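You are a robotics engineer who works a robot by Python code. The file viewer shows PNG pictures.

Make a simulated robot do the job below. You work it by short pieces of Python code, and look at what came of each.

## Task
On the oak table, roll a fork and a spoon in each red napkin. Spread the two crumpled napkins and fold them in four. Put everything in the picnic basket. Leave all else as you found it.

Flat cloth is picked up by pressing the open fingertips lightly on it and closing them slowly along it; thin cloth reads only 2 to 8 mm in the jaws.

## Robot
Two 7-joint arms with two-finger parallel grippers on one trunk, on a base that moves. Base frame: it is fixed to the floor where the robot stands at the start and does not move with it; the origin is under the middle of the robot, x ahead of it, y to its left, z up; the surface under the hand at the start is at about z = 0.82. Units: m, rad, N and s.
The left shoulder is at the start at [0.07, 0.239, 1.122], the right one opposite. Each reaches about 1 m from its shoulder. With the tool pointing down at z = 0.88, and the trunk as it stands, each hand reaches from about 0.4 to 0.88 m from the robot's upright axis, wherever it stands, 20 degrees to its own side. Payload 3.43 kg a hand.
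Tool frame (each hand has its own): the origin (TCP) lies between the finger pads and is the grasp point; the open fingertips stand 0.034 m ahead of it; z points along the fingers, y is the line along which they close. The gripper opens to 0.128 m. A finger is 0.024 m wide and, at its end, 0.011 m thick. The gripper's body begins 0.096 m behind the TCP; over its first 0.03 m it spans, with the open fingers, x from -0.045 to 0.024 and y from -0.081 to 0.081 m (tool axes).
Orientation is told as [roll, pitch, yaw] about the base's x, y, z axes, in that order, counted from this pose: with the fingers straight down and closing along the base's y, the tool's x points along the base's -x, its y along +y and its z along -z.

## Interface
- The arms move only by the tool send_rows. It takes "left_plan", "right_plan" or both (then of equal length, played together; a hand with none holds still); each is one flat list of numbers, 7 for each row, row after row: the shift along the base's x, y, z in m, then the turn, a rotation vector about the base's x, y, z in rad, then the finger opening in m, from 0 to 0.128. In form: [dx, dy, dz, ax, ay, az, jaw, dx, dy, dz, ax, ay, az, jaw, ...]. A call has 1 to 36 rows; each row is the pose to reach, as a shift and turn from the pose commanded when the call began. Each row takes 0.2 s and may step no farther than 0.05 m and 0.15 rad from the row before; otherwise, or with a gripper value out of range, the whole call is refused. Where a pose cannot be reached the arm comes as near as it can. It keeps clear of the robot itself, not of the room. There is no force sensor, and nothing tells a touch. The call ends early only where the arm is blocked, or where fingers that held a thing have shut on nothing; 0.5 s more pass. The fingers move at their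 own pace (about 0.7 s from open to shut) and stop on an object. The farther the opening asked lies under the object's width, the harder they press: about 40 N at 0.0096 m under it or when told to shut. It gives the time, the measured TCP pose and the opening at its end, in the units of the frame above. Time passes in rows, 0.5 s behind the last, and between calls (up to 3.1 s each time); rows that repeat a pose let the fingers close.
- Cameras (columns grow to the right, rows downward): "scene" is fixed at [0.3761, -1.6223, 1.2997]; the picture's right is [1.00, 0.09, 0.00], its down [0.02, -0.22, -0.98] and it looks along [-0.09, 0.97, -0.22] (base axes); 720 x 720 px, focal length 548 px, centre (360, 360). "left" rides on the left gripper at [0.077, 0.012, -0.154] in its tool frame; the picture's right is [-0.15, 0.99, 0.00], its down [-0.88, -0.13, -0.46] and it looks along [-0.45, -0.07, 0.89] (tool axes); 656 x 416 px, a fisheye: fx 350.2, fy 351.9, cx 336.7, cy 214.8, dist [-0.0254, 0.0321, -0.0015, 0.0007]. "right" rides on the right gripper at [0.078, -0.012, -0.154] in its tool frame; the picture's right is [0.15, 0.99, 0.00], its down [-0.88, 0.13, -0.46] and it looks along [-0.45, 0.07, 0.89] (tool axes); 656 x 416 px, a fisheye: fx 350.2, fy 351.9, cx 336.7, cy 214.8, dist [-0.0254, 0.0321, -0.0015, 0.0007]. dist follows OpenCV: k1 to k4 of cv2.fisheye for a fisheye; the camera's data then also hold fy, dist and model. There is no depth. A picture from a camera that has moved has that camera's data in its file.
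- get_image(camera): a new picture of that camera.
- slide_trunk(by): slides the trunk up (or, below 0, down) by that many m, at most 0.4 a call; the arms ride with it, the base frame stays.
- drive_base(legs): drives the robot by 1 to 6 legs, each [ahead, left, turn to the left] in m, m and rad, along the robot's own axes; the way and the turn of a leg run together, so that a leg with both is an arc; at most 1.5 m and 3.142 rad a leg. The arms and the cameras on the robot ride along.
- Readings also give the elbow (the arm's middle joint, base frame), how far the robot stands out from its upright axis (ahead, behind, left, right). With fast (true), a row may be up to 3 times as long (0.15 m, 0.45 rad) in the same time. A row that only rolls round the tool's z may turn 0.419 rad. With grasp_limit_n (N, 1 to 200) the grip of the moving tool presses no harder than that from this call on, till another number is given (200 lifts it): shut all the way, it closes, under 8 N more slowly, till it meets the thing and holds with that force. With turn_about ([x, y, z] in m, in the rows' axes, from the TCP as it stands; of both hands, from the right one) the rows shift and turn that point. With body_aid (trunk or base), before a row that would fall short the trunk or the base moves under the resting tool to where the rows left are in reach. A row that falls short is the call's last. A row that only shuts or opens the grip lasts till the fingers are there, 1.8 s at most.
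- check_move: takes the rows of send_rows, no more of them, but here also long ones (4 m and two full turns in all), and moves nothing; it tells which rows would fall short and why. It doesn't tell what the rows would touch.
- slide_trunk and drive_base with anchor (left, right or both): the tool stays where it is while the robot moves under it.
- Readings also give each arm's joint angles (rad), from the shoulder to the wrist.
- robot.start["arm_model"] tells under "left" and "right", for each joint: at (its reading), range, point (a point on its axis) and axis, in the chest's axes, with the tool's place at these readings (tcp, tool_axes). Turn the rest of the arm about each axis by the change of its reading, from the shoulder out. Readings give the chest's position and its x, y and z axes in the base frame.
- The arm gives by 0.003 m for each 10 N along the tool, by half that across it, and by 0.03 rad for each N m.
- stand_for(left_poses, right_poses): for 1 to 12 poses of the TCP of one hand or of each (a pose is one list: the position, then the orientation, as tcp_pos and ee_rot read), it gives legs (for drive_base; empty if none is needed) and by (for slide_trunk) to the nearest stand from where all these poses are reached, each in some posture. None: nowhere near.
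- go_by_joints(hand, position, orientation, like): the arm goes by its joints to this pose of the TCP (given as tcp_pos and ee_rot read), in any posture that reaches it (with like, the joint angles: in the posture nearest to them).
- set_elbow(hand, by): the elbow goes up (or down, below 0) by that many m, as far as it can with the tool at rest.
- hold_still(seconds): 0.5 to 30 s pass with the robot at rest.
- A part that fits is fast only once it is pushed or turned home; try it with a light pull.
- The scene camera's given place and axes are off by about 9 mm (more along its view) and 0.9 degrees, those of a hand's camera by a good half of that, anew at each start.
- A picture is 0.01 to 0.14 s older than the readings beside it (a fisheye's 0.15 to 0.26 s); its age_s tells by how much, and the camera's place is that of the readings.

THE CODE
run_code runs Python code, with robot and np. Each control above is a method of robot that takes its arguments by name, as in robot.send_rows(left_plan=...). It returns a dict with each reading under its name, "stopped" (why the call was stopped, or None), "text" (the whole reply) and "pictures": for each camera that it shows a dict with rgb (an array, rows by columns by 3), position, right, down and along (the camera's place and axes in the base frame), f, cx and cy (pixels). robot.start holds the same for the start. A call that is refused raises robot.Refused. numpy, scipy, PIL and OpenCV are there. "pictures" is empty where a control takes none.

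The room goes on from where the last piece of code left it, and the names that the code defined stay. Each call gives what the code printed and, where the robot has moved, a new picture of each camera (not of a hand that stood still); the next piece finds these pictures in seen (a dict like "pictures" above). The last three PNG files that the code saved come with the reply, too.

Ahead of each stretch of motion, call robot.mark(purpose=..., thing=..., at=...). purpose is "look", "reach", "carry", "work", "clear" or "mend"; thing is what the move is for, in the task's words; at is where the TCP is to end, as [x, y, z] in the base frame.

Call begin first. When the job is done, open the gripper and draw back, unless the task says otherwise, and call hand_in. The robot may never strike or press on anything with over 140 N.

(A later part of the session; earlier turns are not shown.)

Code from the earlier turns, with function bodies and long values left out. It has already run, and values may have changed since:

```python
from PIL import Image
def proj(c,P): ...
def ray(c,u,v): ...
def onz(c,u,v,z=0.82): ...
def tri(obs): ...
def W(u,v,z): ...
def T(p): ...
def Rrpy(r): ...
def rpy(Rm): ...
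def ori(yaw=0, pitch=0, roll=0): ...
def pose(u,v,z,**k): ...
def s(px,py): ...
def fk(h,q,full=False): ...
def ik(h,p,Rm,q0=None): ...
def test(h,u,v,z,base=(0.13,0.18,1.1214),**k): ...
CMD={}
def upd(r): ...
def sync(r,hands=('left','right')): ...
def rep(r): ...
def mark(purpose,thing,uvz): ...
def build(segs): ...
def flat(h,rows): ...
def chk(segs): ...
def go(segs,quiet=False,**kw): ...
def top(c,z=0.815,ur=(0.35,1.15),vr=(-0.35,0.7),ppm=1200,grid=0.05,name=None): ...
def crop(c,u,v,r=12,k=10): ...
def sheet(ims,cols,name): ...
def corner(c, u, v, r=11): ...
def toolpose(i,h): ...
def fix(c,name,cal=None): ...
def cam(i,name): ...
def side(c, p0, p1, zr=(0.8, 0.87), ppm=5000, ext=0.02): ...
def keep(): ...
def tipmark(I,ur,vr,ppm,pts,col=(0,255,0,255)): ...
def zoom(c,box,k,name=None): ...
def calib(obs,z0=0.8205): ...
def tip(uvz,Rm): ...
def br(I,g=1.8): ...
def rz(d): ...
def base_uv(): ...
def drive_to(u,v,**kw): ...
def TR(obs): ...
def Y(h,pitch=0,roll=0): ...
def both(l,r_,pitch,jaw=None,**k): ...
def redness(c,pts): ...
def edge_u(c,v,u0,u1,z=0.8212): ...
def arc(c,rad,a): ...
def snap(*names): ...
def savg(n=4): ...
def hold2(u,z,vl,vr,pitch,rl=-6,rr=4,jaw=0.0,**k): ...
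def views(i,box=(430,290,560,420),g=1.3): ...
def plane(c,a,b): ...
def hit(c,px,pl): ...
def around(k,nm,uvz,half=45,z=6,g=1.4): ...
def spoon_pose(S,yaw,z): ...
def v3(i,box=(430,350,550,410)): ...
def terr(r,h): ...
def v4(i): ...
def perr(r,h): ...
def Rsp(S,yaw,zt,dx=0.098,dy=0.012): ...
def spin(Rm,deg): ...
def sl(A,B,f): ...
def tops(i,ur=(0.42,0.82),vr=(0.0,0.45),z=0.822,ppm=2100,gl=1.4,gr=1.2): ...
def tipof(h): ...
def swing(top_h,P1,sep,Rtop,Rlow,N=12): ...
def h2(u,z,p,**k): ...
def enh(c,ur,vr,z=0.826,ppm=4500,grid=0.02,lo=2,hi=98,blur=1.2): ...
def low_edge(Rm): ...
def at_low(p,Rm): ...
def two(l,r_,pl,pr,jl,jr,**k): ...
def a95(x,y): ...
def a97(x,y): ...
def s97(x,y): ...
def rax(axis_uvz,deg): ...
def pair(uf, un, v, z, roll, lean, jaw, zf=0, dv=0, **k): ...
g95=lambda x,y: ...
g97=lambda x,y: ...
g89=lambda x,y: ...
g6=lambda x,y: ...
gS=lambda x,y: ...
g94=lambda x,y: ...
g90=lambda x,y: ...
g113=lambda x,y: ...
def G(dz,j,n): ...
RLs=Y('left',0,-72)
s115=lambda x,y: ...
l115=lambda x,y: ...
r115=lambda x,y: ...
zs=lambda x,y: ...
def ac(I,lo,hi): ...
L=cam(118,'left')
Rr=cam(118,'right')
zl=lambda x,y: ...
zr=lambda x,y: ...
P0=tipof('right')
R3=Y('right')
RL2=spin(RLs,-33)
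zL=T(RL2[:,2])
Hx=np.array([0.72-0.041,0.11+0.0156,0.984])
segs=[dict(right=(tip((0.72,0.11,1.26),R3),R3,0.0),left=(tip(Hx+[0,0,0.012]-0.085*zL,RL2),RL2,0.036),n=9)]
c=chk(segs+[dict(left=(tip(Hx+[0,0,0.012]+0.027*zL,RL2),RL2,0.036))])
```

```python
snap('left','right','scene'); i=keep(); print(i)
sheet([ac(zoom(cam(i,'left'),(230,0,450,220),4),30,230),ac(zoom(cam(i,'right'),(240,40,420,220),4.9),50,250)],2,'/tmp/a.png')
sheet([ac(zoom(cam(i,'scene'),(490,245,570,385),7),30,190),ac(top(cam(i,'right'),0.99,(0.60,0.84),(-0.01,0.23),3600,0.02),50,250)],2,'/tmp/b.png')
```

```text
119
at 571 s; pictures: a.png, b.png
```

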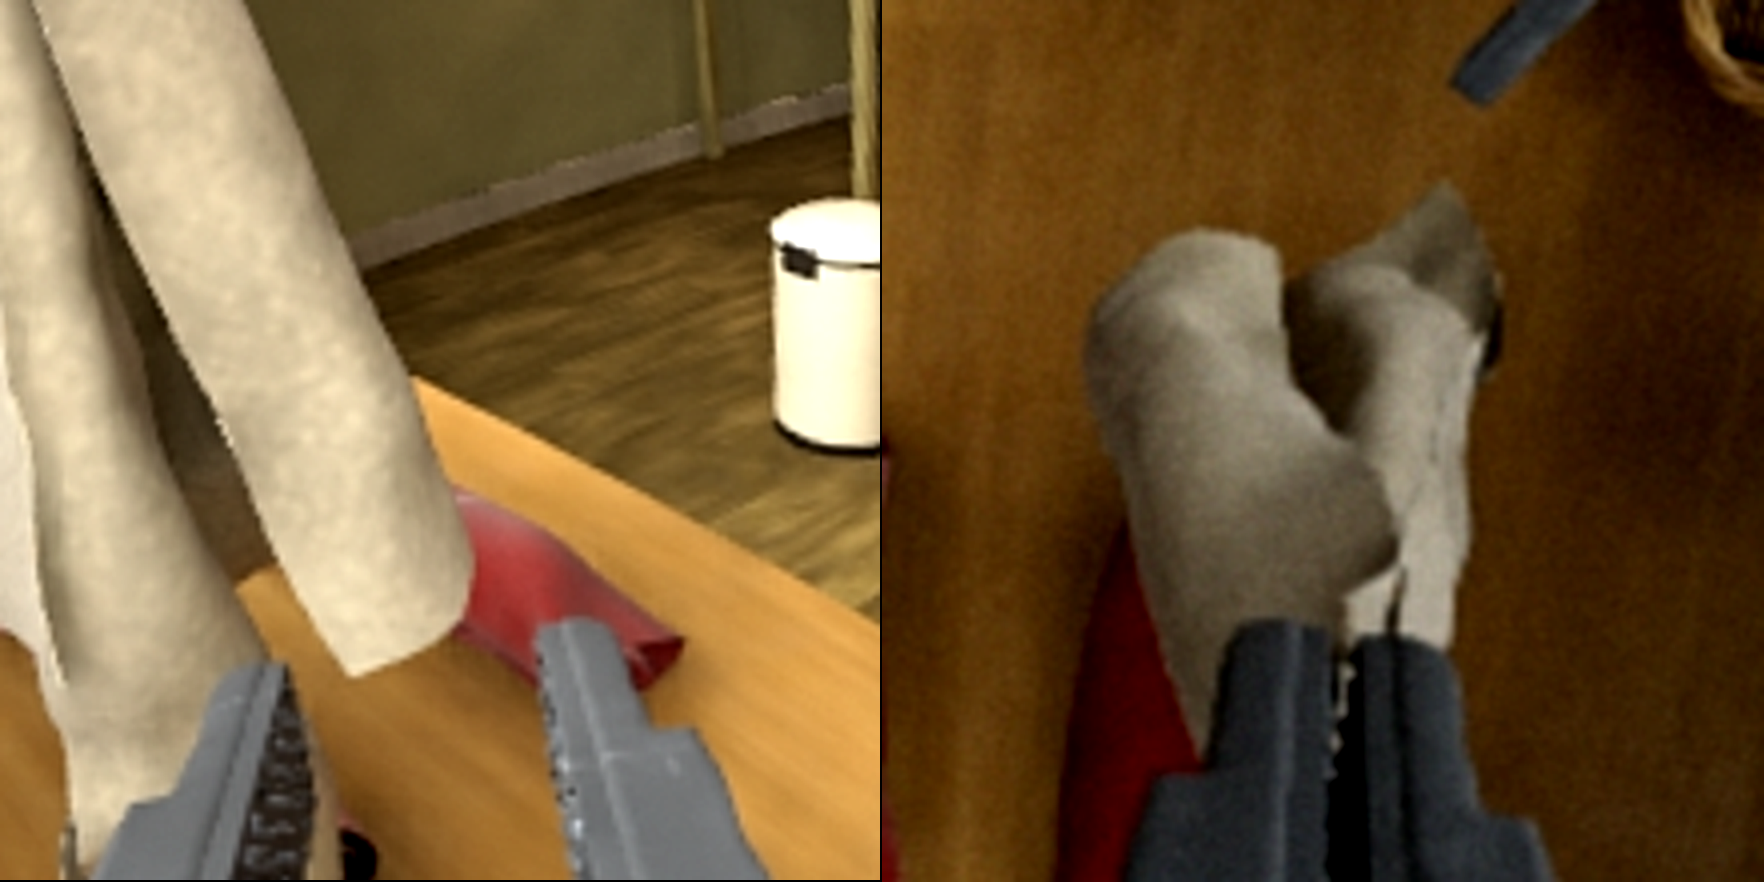

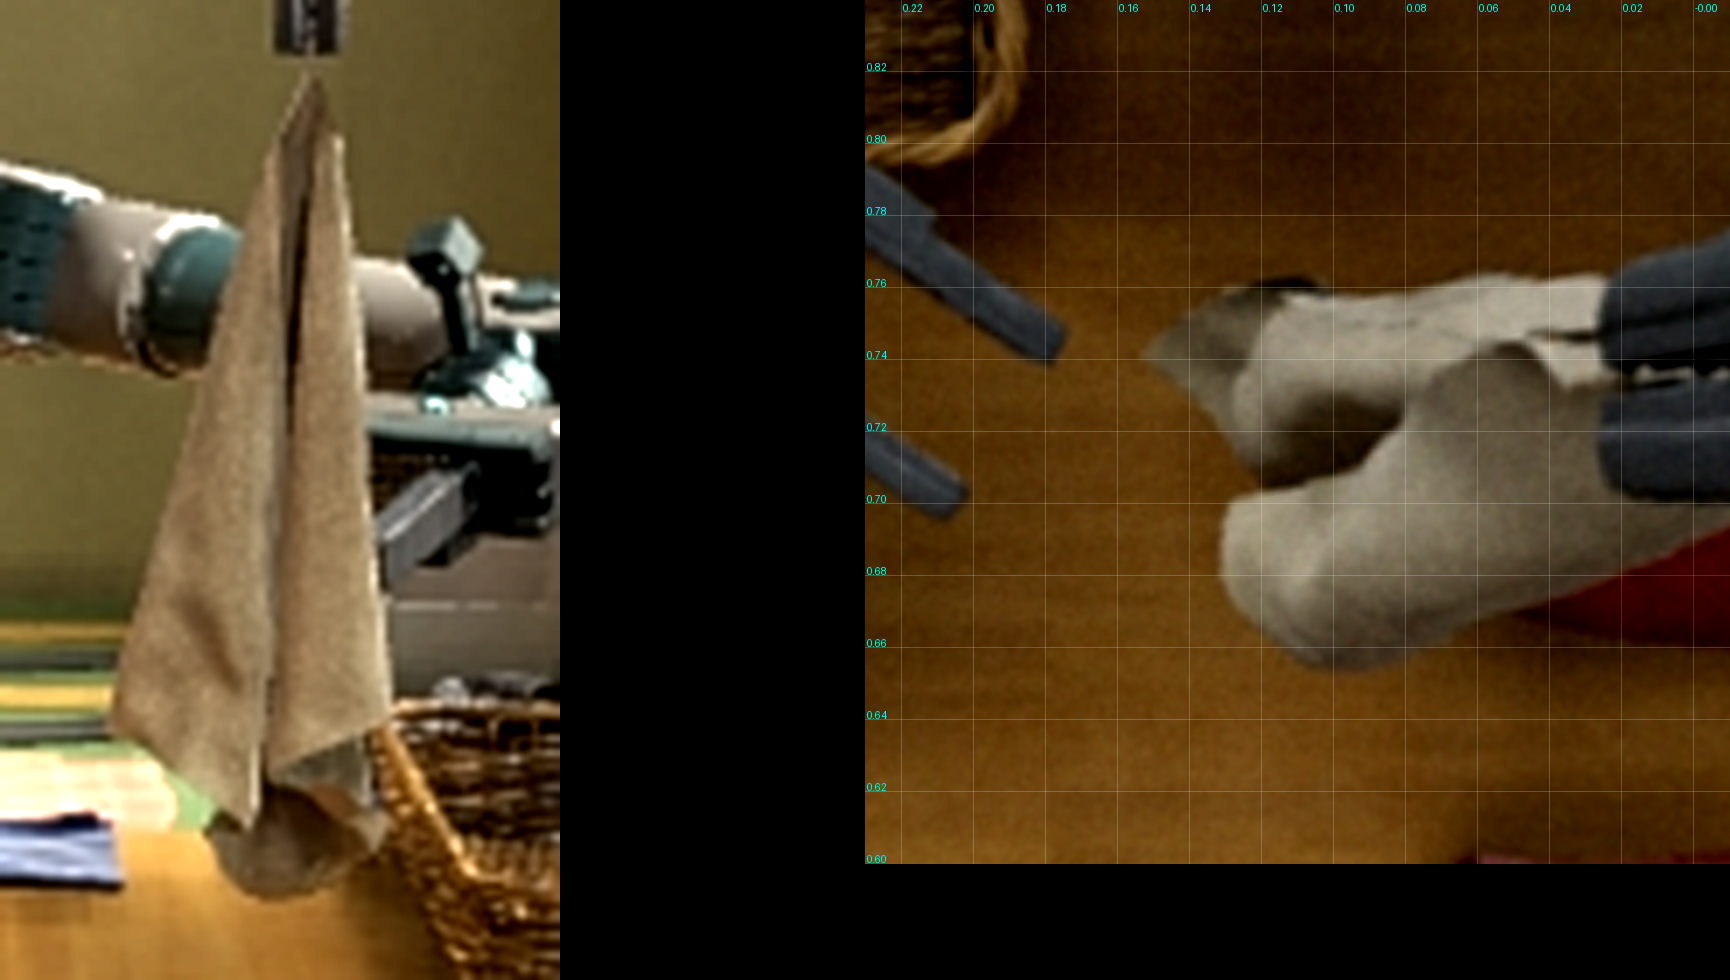

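```python
L=cam(119,'left'); Rr=cam(119,'right'); Sc=cam(119,'scene')
zl=lambda x,y:(L,230+x/4,y/4)
zr=lambda x,y:(Rr,240+(x-882)/4.9,40+y/4.9)
t=TR([zl(352,677),zr(1274,243)]); print(t); Hx=t[0]
a_=zL*[1,1,0]; a_/=np.linalg.norm(a_); b_=np.array([-a_[1],a_[0],0]); print(a_,b_)
for x,y in [(1274,243),(1240,232),(1200,229),(1160,245),(1120,280),(1092,315),(1085,360)]:
    c_,px,py=zr(x,y); p=T(onz(c_,px,py,Hx[2])); print(np.round(p,3),'d %.3f l %.3f'%((p-Hx)@a_,(p-Hx)@b_))
Rl=CMD['left'][1]
for x,y in [(352,677),(420,655),(465,615),(472,560),(290,570),(240,590)]:
    c_,px,py=zl(x,y); d=T(ray(c_,px,py)); o=T(c_['position']); s_=((Hx-o)@a_+0.01)/(d@a_); p=o+s_*d; print('left',np.round(p,3),'l %.3f'%((p-Hx)@b_))
```

```text
(array([0.7013, 0.128 , 0.9813]), [[1.0, -0.2], [0.5, 0.4]])
[-0.54463904 -0.83867057 -0.        ] [ 0.83867057 -0.54463904  0.        ]
[0.701 0.128 0.981] d 0.000 l -0.001
[0.691 0.13  0.981] d 0.004 l -0.010
[0.681 0.13  0.981] d 0.010 l -0.018
[0.67  0.124 0.981] d 0.020 l -0.024
[0.661 0.113 0.981] d 0.034 l -0.026
[0.654 0.103 0.981] d 0.047 l -0.026
[0.654 0.09  0.981] d 0.058 l -0.019
left [0.698 0.118 0.974] l 0.002
left [0.685 0.127 0.977] l -0.013
left [0.676 0.132 0.986] l -0.024
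left [0.673 0.134 0.999] l -0.027
left [0.704 0.114 1.003] l 0.010
left [0.713 0.108 1.   ] l 0.021
at 571 s; pictures: none, as the robot has not moved
```

```python
def Q(d,l,z,j,n): 
    p=Hx+d*a_+l*b_; p[2]=z; return dict(left=(tip(p,RL2),RL2,j),n=n)
segs=[Q(-0.02,-0.0085,1.005,0.041,3),Q(0.024,-0.0085,0.991,0.041,4),Q(0.025,-0.020,0.991,0.0,7),Q(0.025,-0.020,0.991,0.0,1)]
c=chk(segs)
if 'every row' in c['text']: r=go(segs,grasp_limit_n=25)
snap('left','right','scene'); i=keep(); print(i)
sheet([ac(zoom(cam(i,'left'),(230,0,450,220),4),30,230),ac(zoom(cam(i,'right'),(240,40,420,220),4.9),50,250)],2,'/tmp/a.png')
ac(zoom(cam(i,'scene'),(490,245,590,385),7),30,190).save('/tmp/e.png')
```

```text
15 rows: every row is in reach
t 575.3 stopped: None
left uvz [0.6878 0.1458 1.0021] err mm [-0.8  0.7  0.6] rot err [-0.001  0.005  0.001] jaw 0.0106 q [ 1.26  0.36 -1.51  1.42 -0.58  1.09 -1.52]
right uvz [0.7194 0.1092 1.2948] err mm [-0.6 -0.8  0.8] rot err [-0.002 -0.002 -0.002] jaw 0.0017 q [ 2.29  0.5  -1.85  1.62 -0.95  1.64 -0.51]
120
at 575 s; pictures: scene, left, a.png, e.png
```

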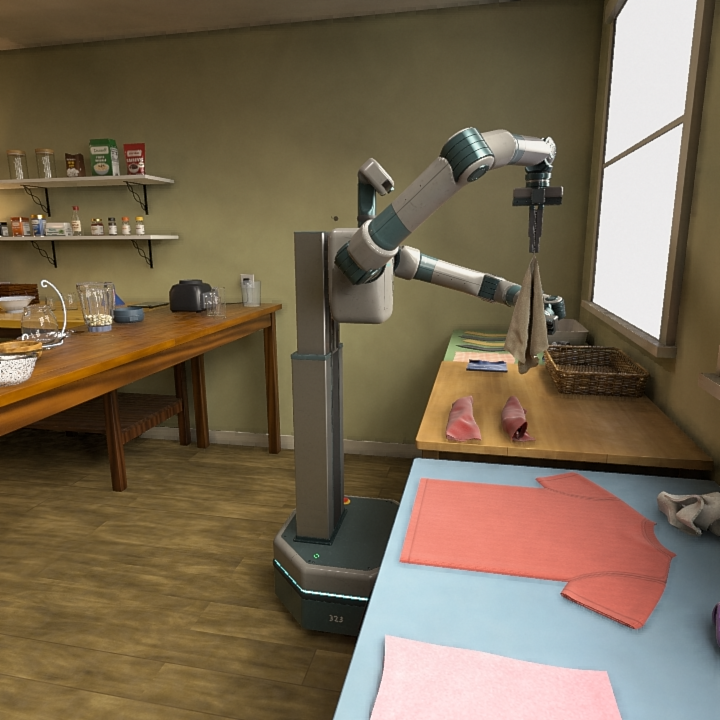

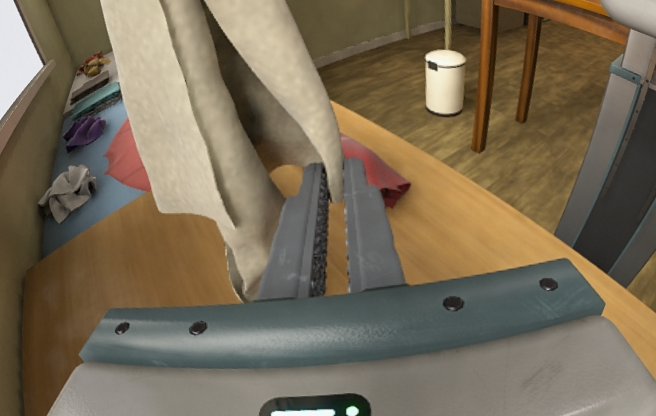

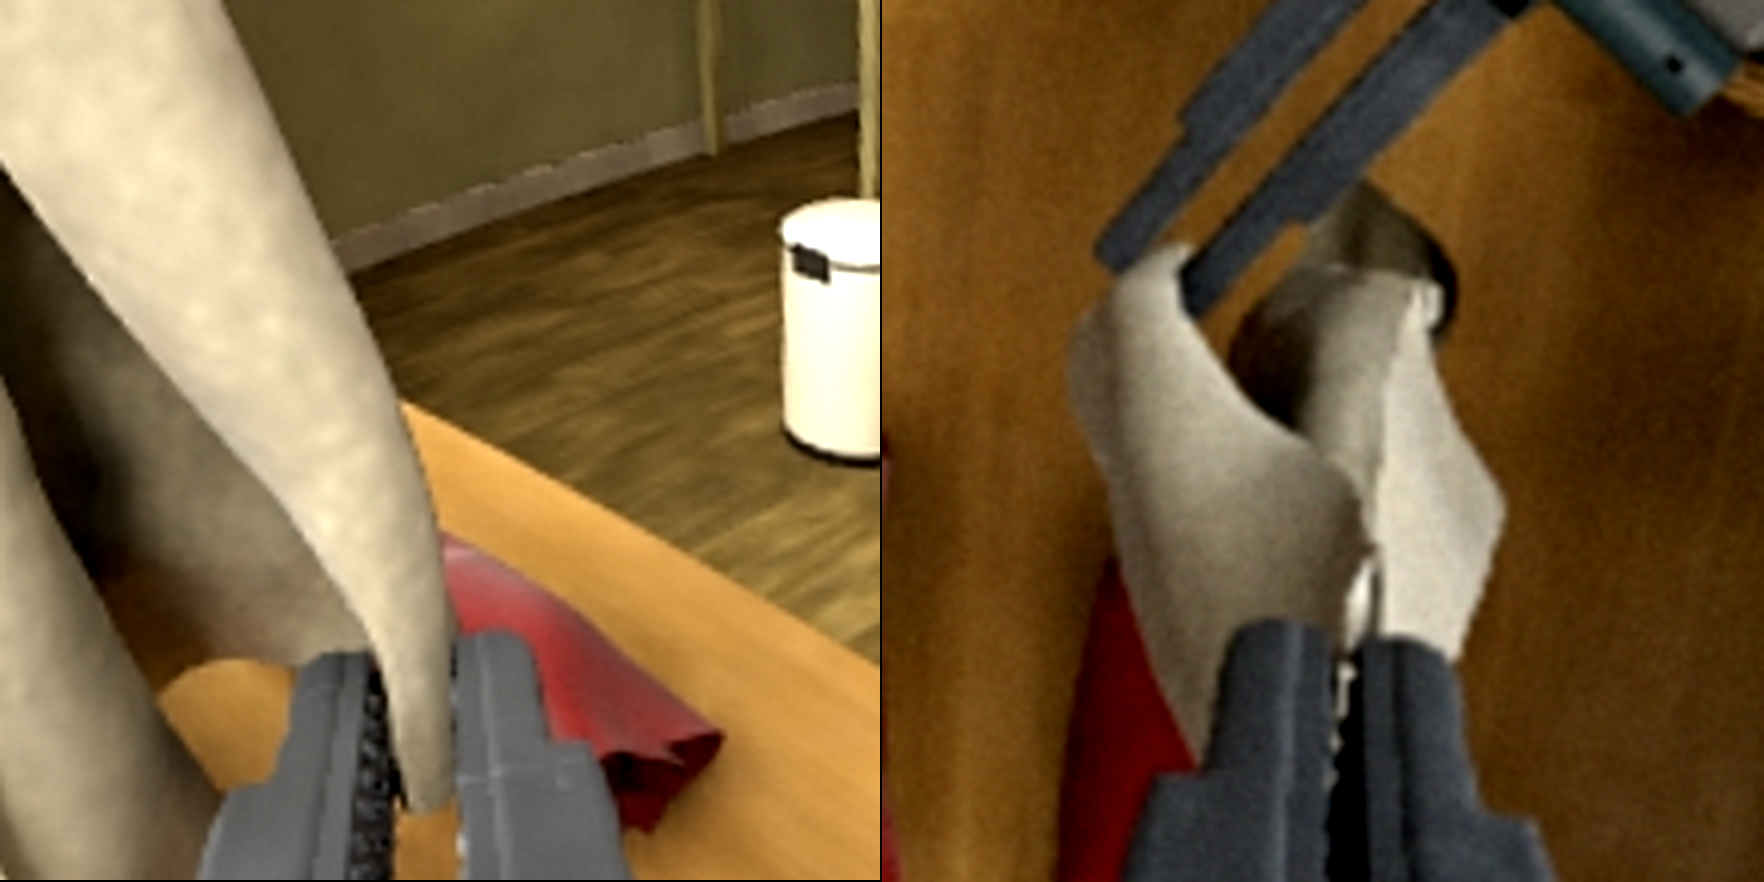

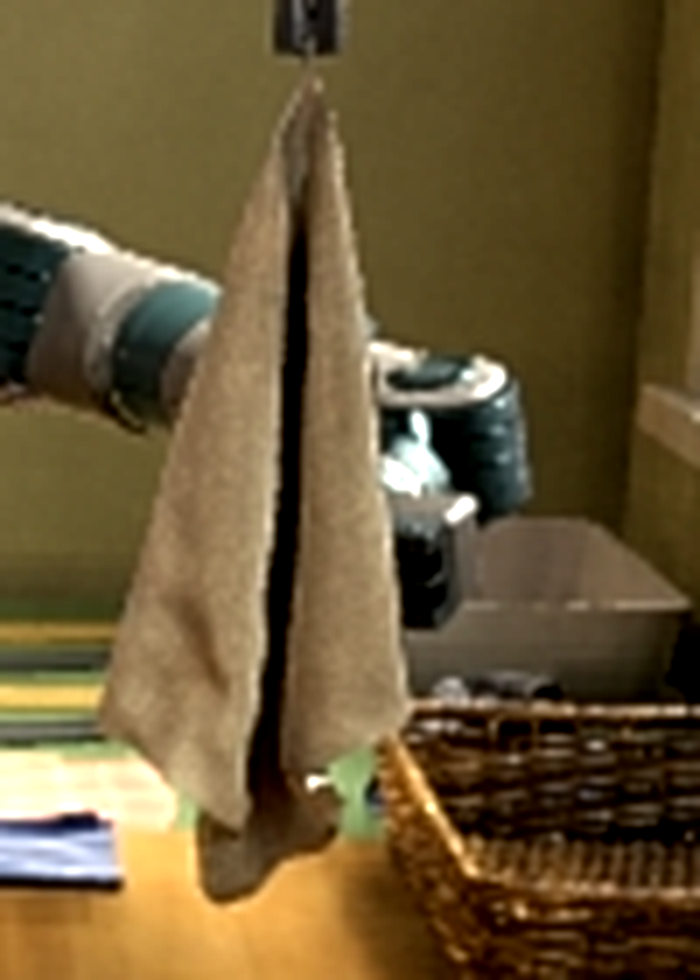

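```python
mark('work','spread the grey napkin',(0.58,0.383,1.22))
segs=swing('right',(0.58,0.125,1.19),0.258,Y('right',0,28),Y('left',0,-4),N=14)
c=chk(segs)
if 'every row' in c['text']: r=go(segs)
snap('left','right','scene'); i=keep(); print(i)
v3(i,(420,220,600,400))
```

```text
14 rows: every row is in reach
STOPPED clock: 578.0
left_tcp_pos: [0.6396, 0.2906, 1.1575]
left_ee_rot: [0.063, 0.321, 1.347]
left_grip_width: 0.0
left_joint angles: [2.166, 0.756, -1.899, 2.171, -0.977, 1.147, -0.429]
left_elbow: [0.59, 0.688, 1.42]
right_tcp_pos: [0.6187, 0.0307, 1.2377]
right_ee_rot: [-0.007, 0.38, -1.697]
right_grip_width: 0.0017
right_joint angles: [2.236, 0.833, -1.766, 2.114, -0.913, 1.248, -0.335]
right_elbow: [0.436, -0.347, 1.43]
left joints allow a turn about the tool's z of: [2.793, -3.84]
right joints allow a turn about the tool's z of: [3.84, -2.967]
trunk travel left (down, up): [-0.723, 0.217]
robot x, y, heading: [0.1832, 0.2245, -0.121]
stands out: [0.53, 0.3, 0.59, 0.61]
chest position: [0.1848, 0.2206, 1.2421]
chest axes: [[0.9932, -0.1165, -0.0031], [0.1165, 0.9932, 0.0005], [0.003, -0.0009, 1.0]]
stopped in row 12 (left hand): the held thing left the tool; the commanded pose is now the measured one
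t 578.0 stopped: stopped in row 12 (left hand): the held thing left the tool; the commanded pose is now the measured one
left uvz [0.5975 0.3695 1.1575] err mm [ 17.5 -15.9 -66.4] rot err [-0.248  0.074 -0.108] jaw 0.0 q [ 2.17  0.76 -1.9   2.17 -0.98  1.15 -0.43]
right uvz [0.6098 0.1091 1.2377] err mm [29.8  0.  17.7] rot err [-0.109  0.006  0.004] jaw 0.0017 q [ 2.24  0.83 -1.77  2.11 -0.91  1.25 -0.34]
121
at 578 s; pictures: scene, right, left, a.png, e.png
```

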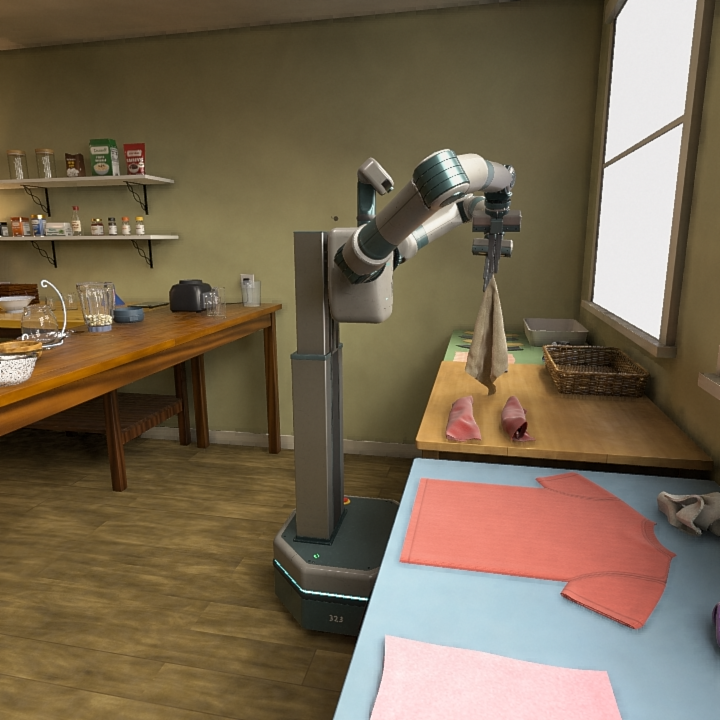

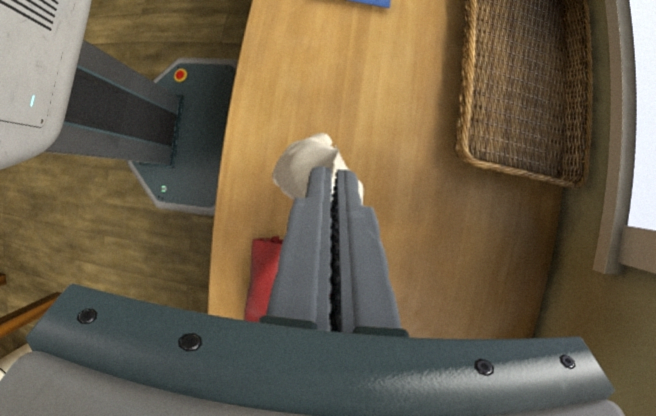

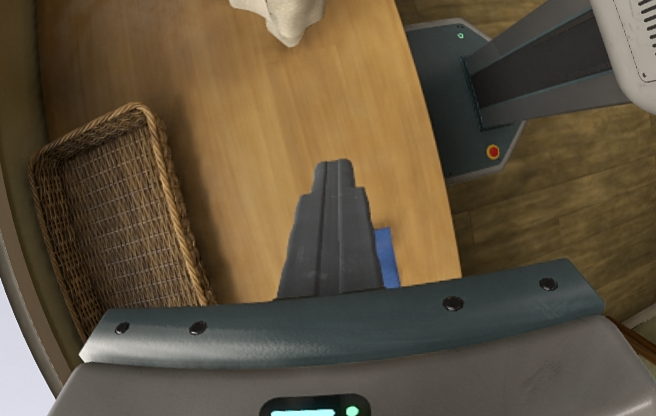

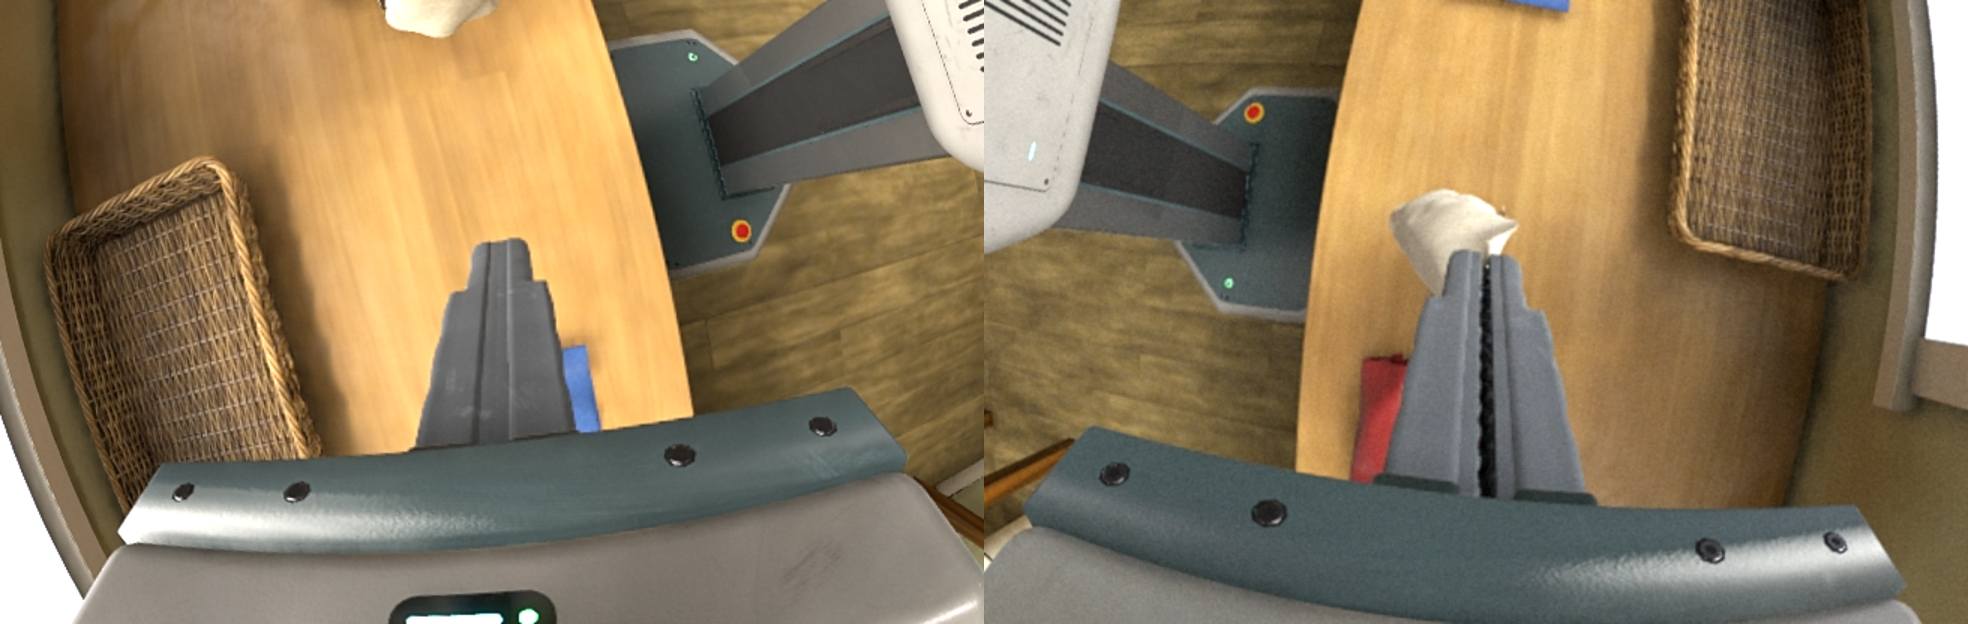

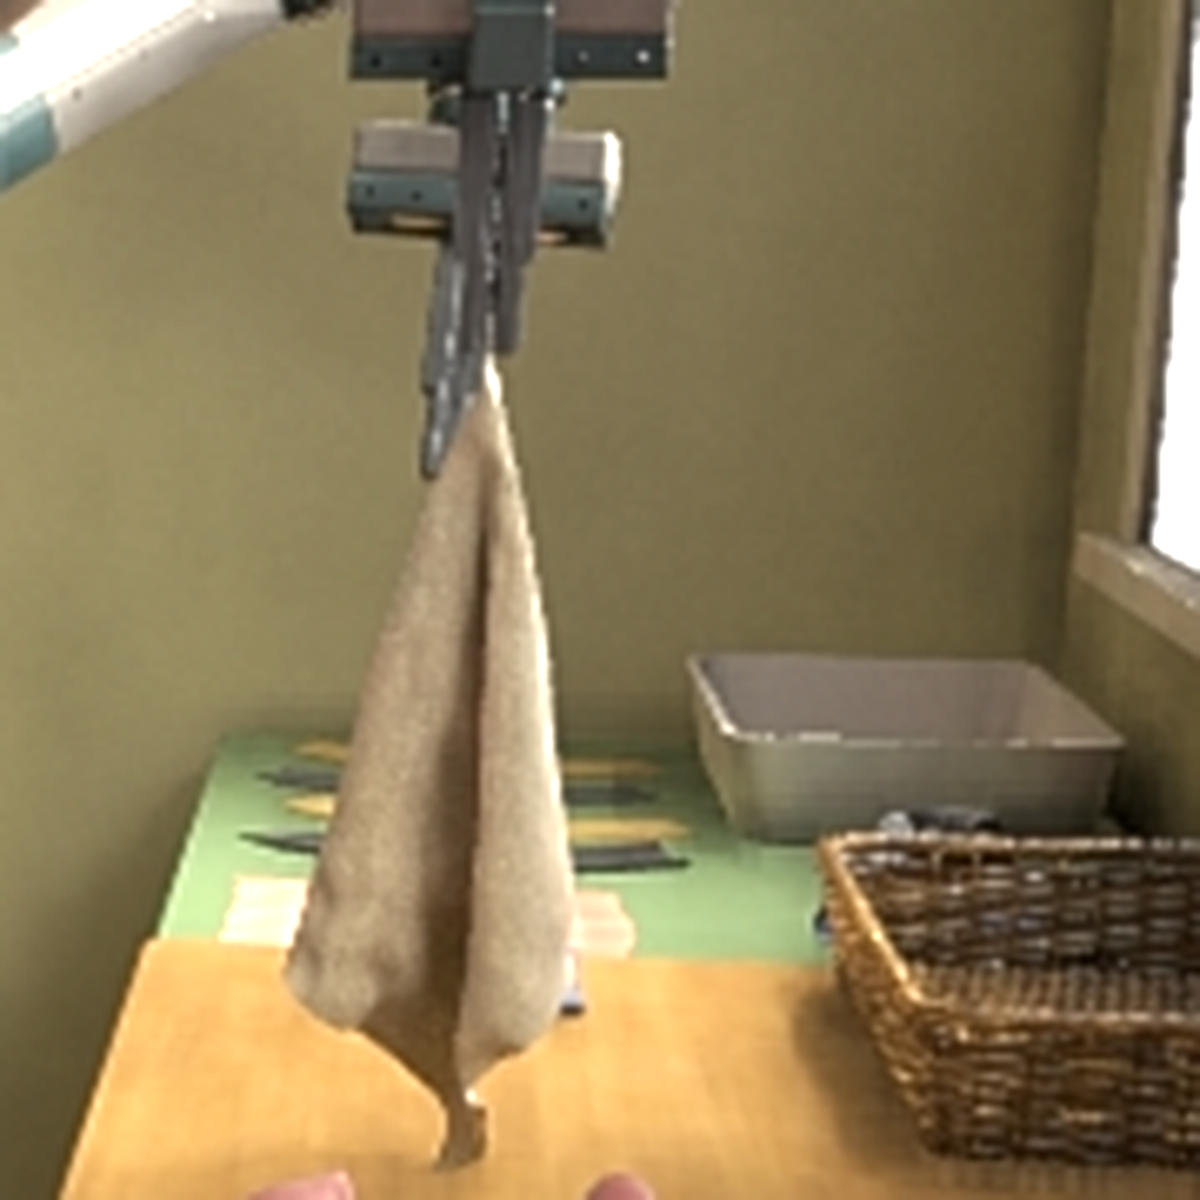

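```python
sync(r); CMD['left'][2]=0.0; CMD['right'][2]=0.0
mark('mend','grey napkin, whose second corner slipped out of the left hand',(0.66,0.28,1.04))
R3=Y('right',0,12)
segs=[dict(right=(tip((0.66,0.115,1.26),R3),R3,0.0),left=(tip((0.655,0.265,1.02),RLs),RLs,0.036),n=8)]
c=chk(segs)
if 'every row' in c['text']: r=go(segs)
```

```text
8 rows: every row is in reach
t 580.9 stopped: None
left uvz [0.6551 0.299  1.0299] err mm [ 0.1  1.6 -0.6] rot err [-0.001 -0.003  0.   ] jaw 0.036 q [ 1.25  0.94 -1.55  2.06 -0.75  0.47 -1.21]
right uvz [0.66   0.1096 1.2938] err mm [0.  1.6 0.5] rot err [-0.001 -0.002  0.003] jaw 0.0017 q [ 2.29  0.67 -1.76  1.85 -0.89  1.48 -0.41]
at 581 s; pictures: scene, right, left
```

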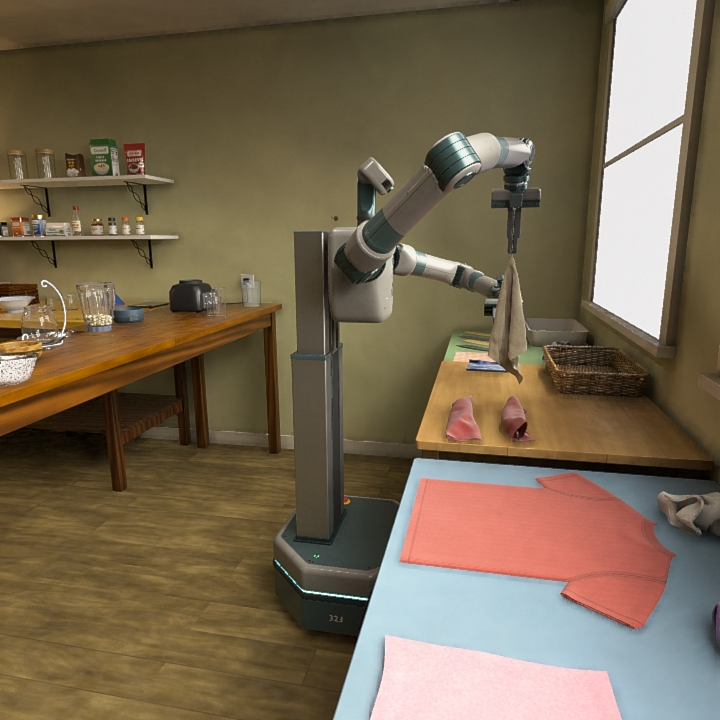

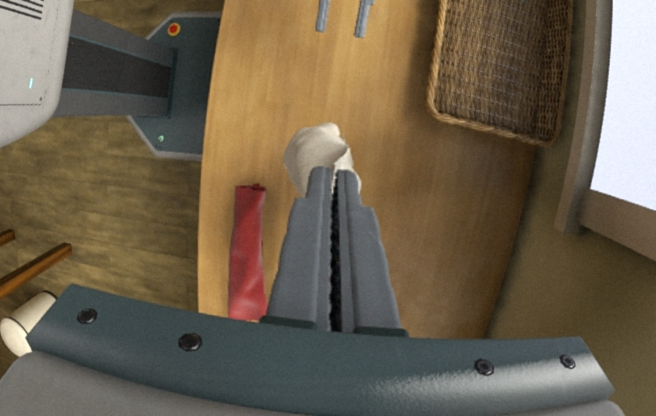

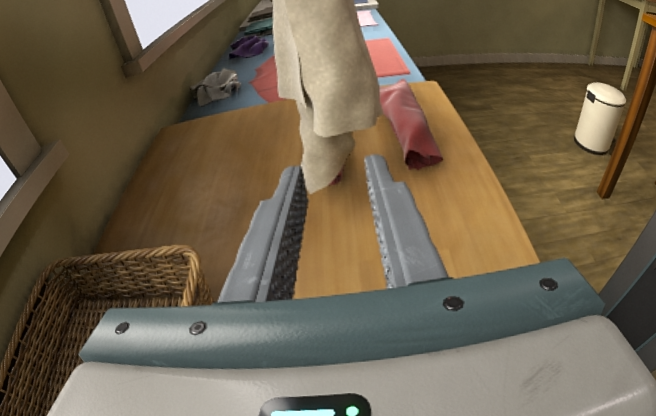

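```python
snap('left','right','scene'); i=keep(); print(i)
sheet([ac(zoom(cam(i,'left'),(220,0,440,220),4),30,230),ac(zoom(cam(i,'right'),(240,60,420,240),4.9),50,250)],2,'/tmp/a.png')
sheet([ac(zoom(cam(i,'scene'),(470,245,550,385),7),30,190),ac(top(cam(i,'right'),0.99,(0.54,0.78),(-0.01,0.23),3600,0.02),50,250)],2,'/tmp/b.png')
```

```text
122
at 583 s; pictures: a.png, b.png
```

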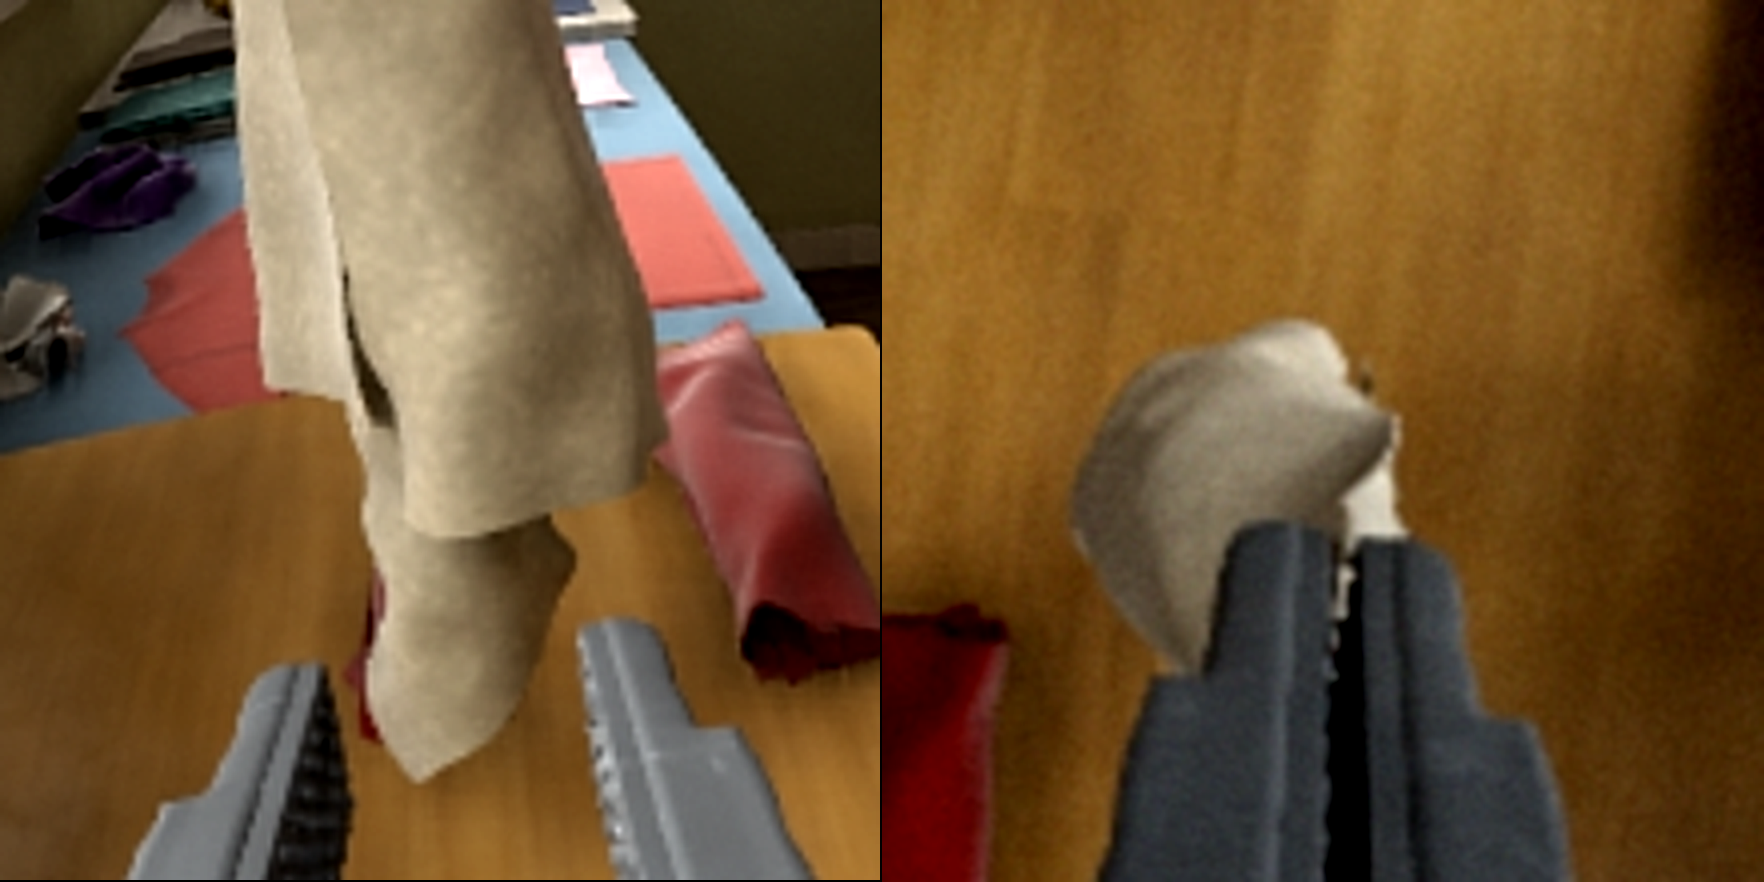

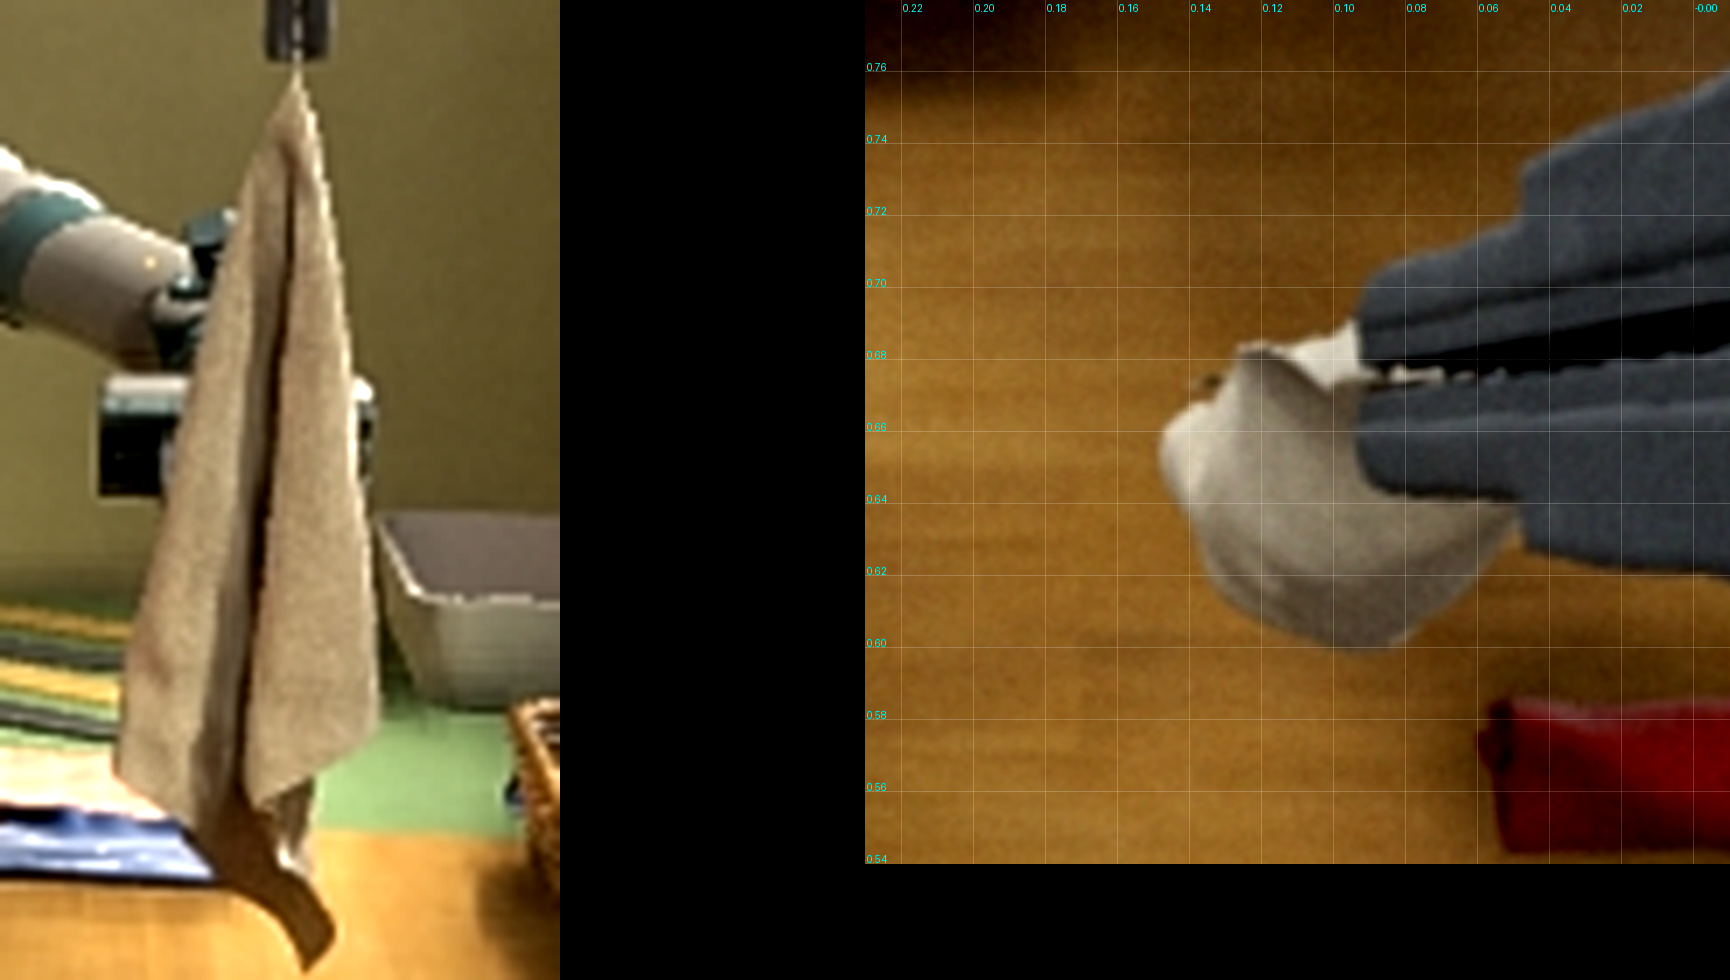

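```python
R3=ori(yaw=-15)
segs=[dict(right=(tip((0.68,0.115,1.26),R3),R3,0.0),left=(tip((0.645,0.225,1.025),RLs),RLs,0.03),n=10)]
c=chk(segs)
if 'every row' in c['text']: r=go(segs)
```

```text
10 rows: every row is in reach
t 585.2 stopped: None
left uvz [0.6456 0.2584 1.0349] err mm [ 0.6  1.1 -0.6] rot err [-0.003 -0.001  0.001] jaw 0.03 q [ 1.32  0.86 -1.64  2.1  -0.83  0.35 -1.09]
right uvz [0.6805 0.1162 1.2938] err mm [ 0.5  1.2 -0.2] rot err [0.001 0.004 0.   ] jaw 0.0017 q [ 2.14  0.55 -1.57  1.74 -1.03  1.77 -1.62]
at 585 s; pictures: scene, right, left
```

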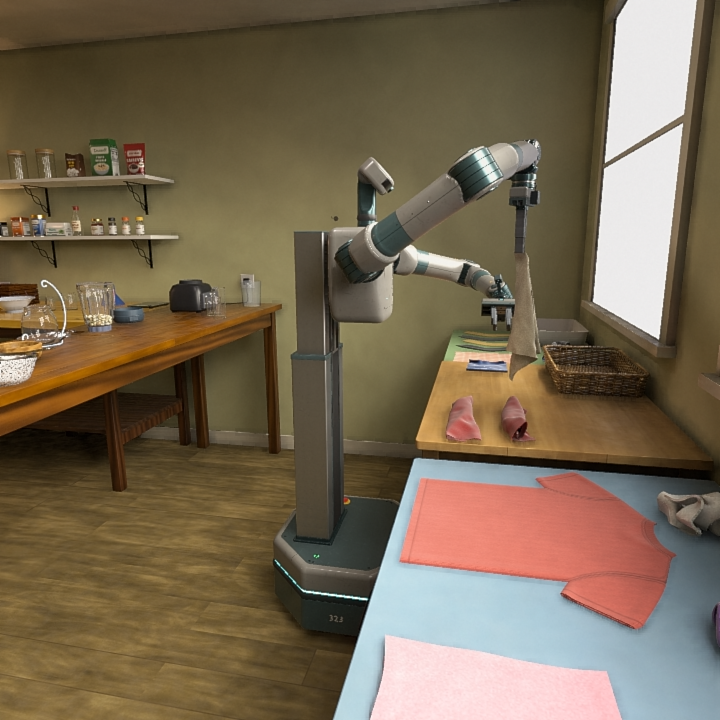

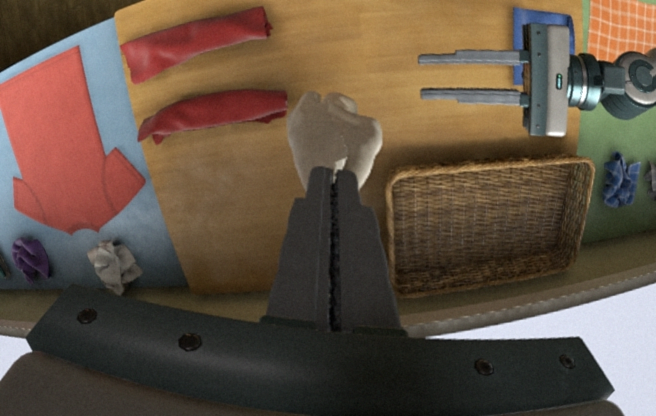

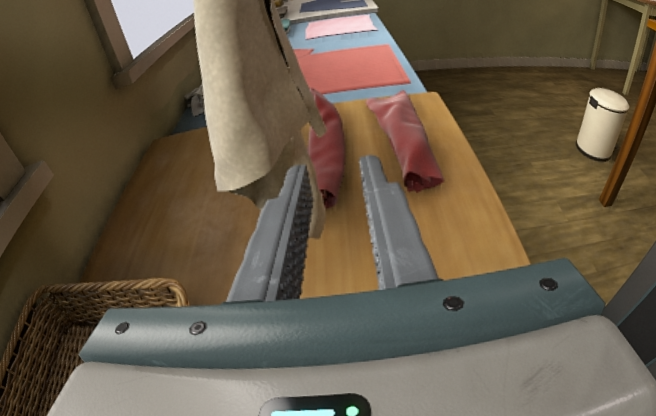

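```python
snap('left','right','scene'); i=keep(); print(i)
sheet([ac(zoom(cam(i,'left'),(220,0,440,220),4),30,230),ac(zoom(cam(i,'right'),(240,50,420,230),4.9),30,230)],2,'/tmp/a.png')
sheet([ac(zoom(cam(i,'scene'),(480,245,560,385),7),30,190),ac(top(cam(i,'right'),0.99,(0.56,0.80),(-0.01,0.23),3600,0.02),30,230)],2,'/tmp/b.png')
```

```text
123
at 587 s; pictures: a.png, b.png
```

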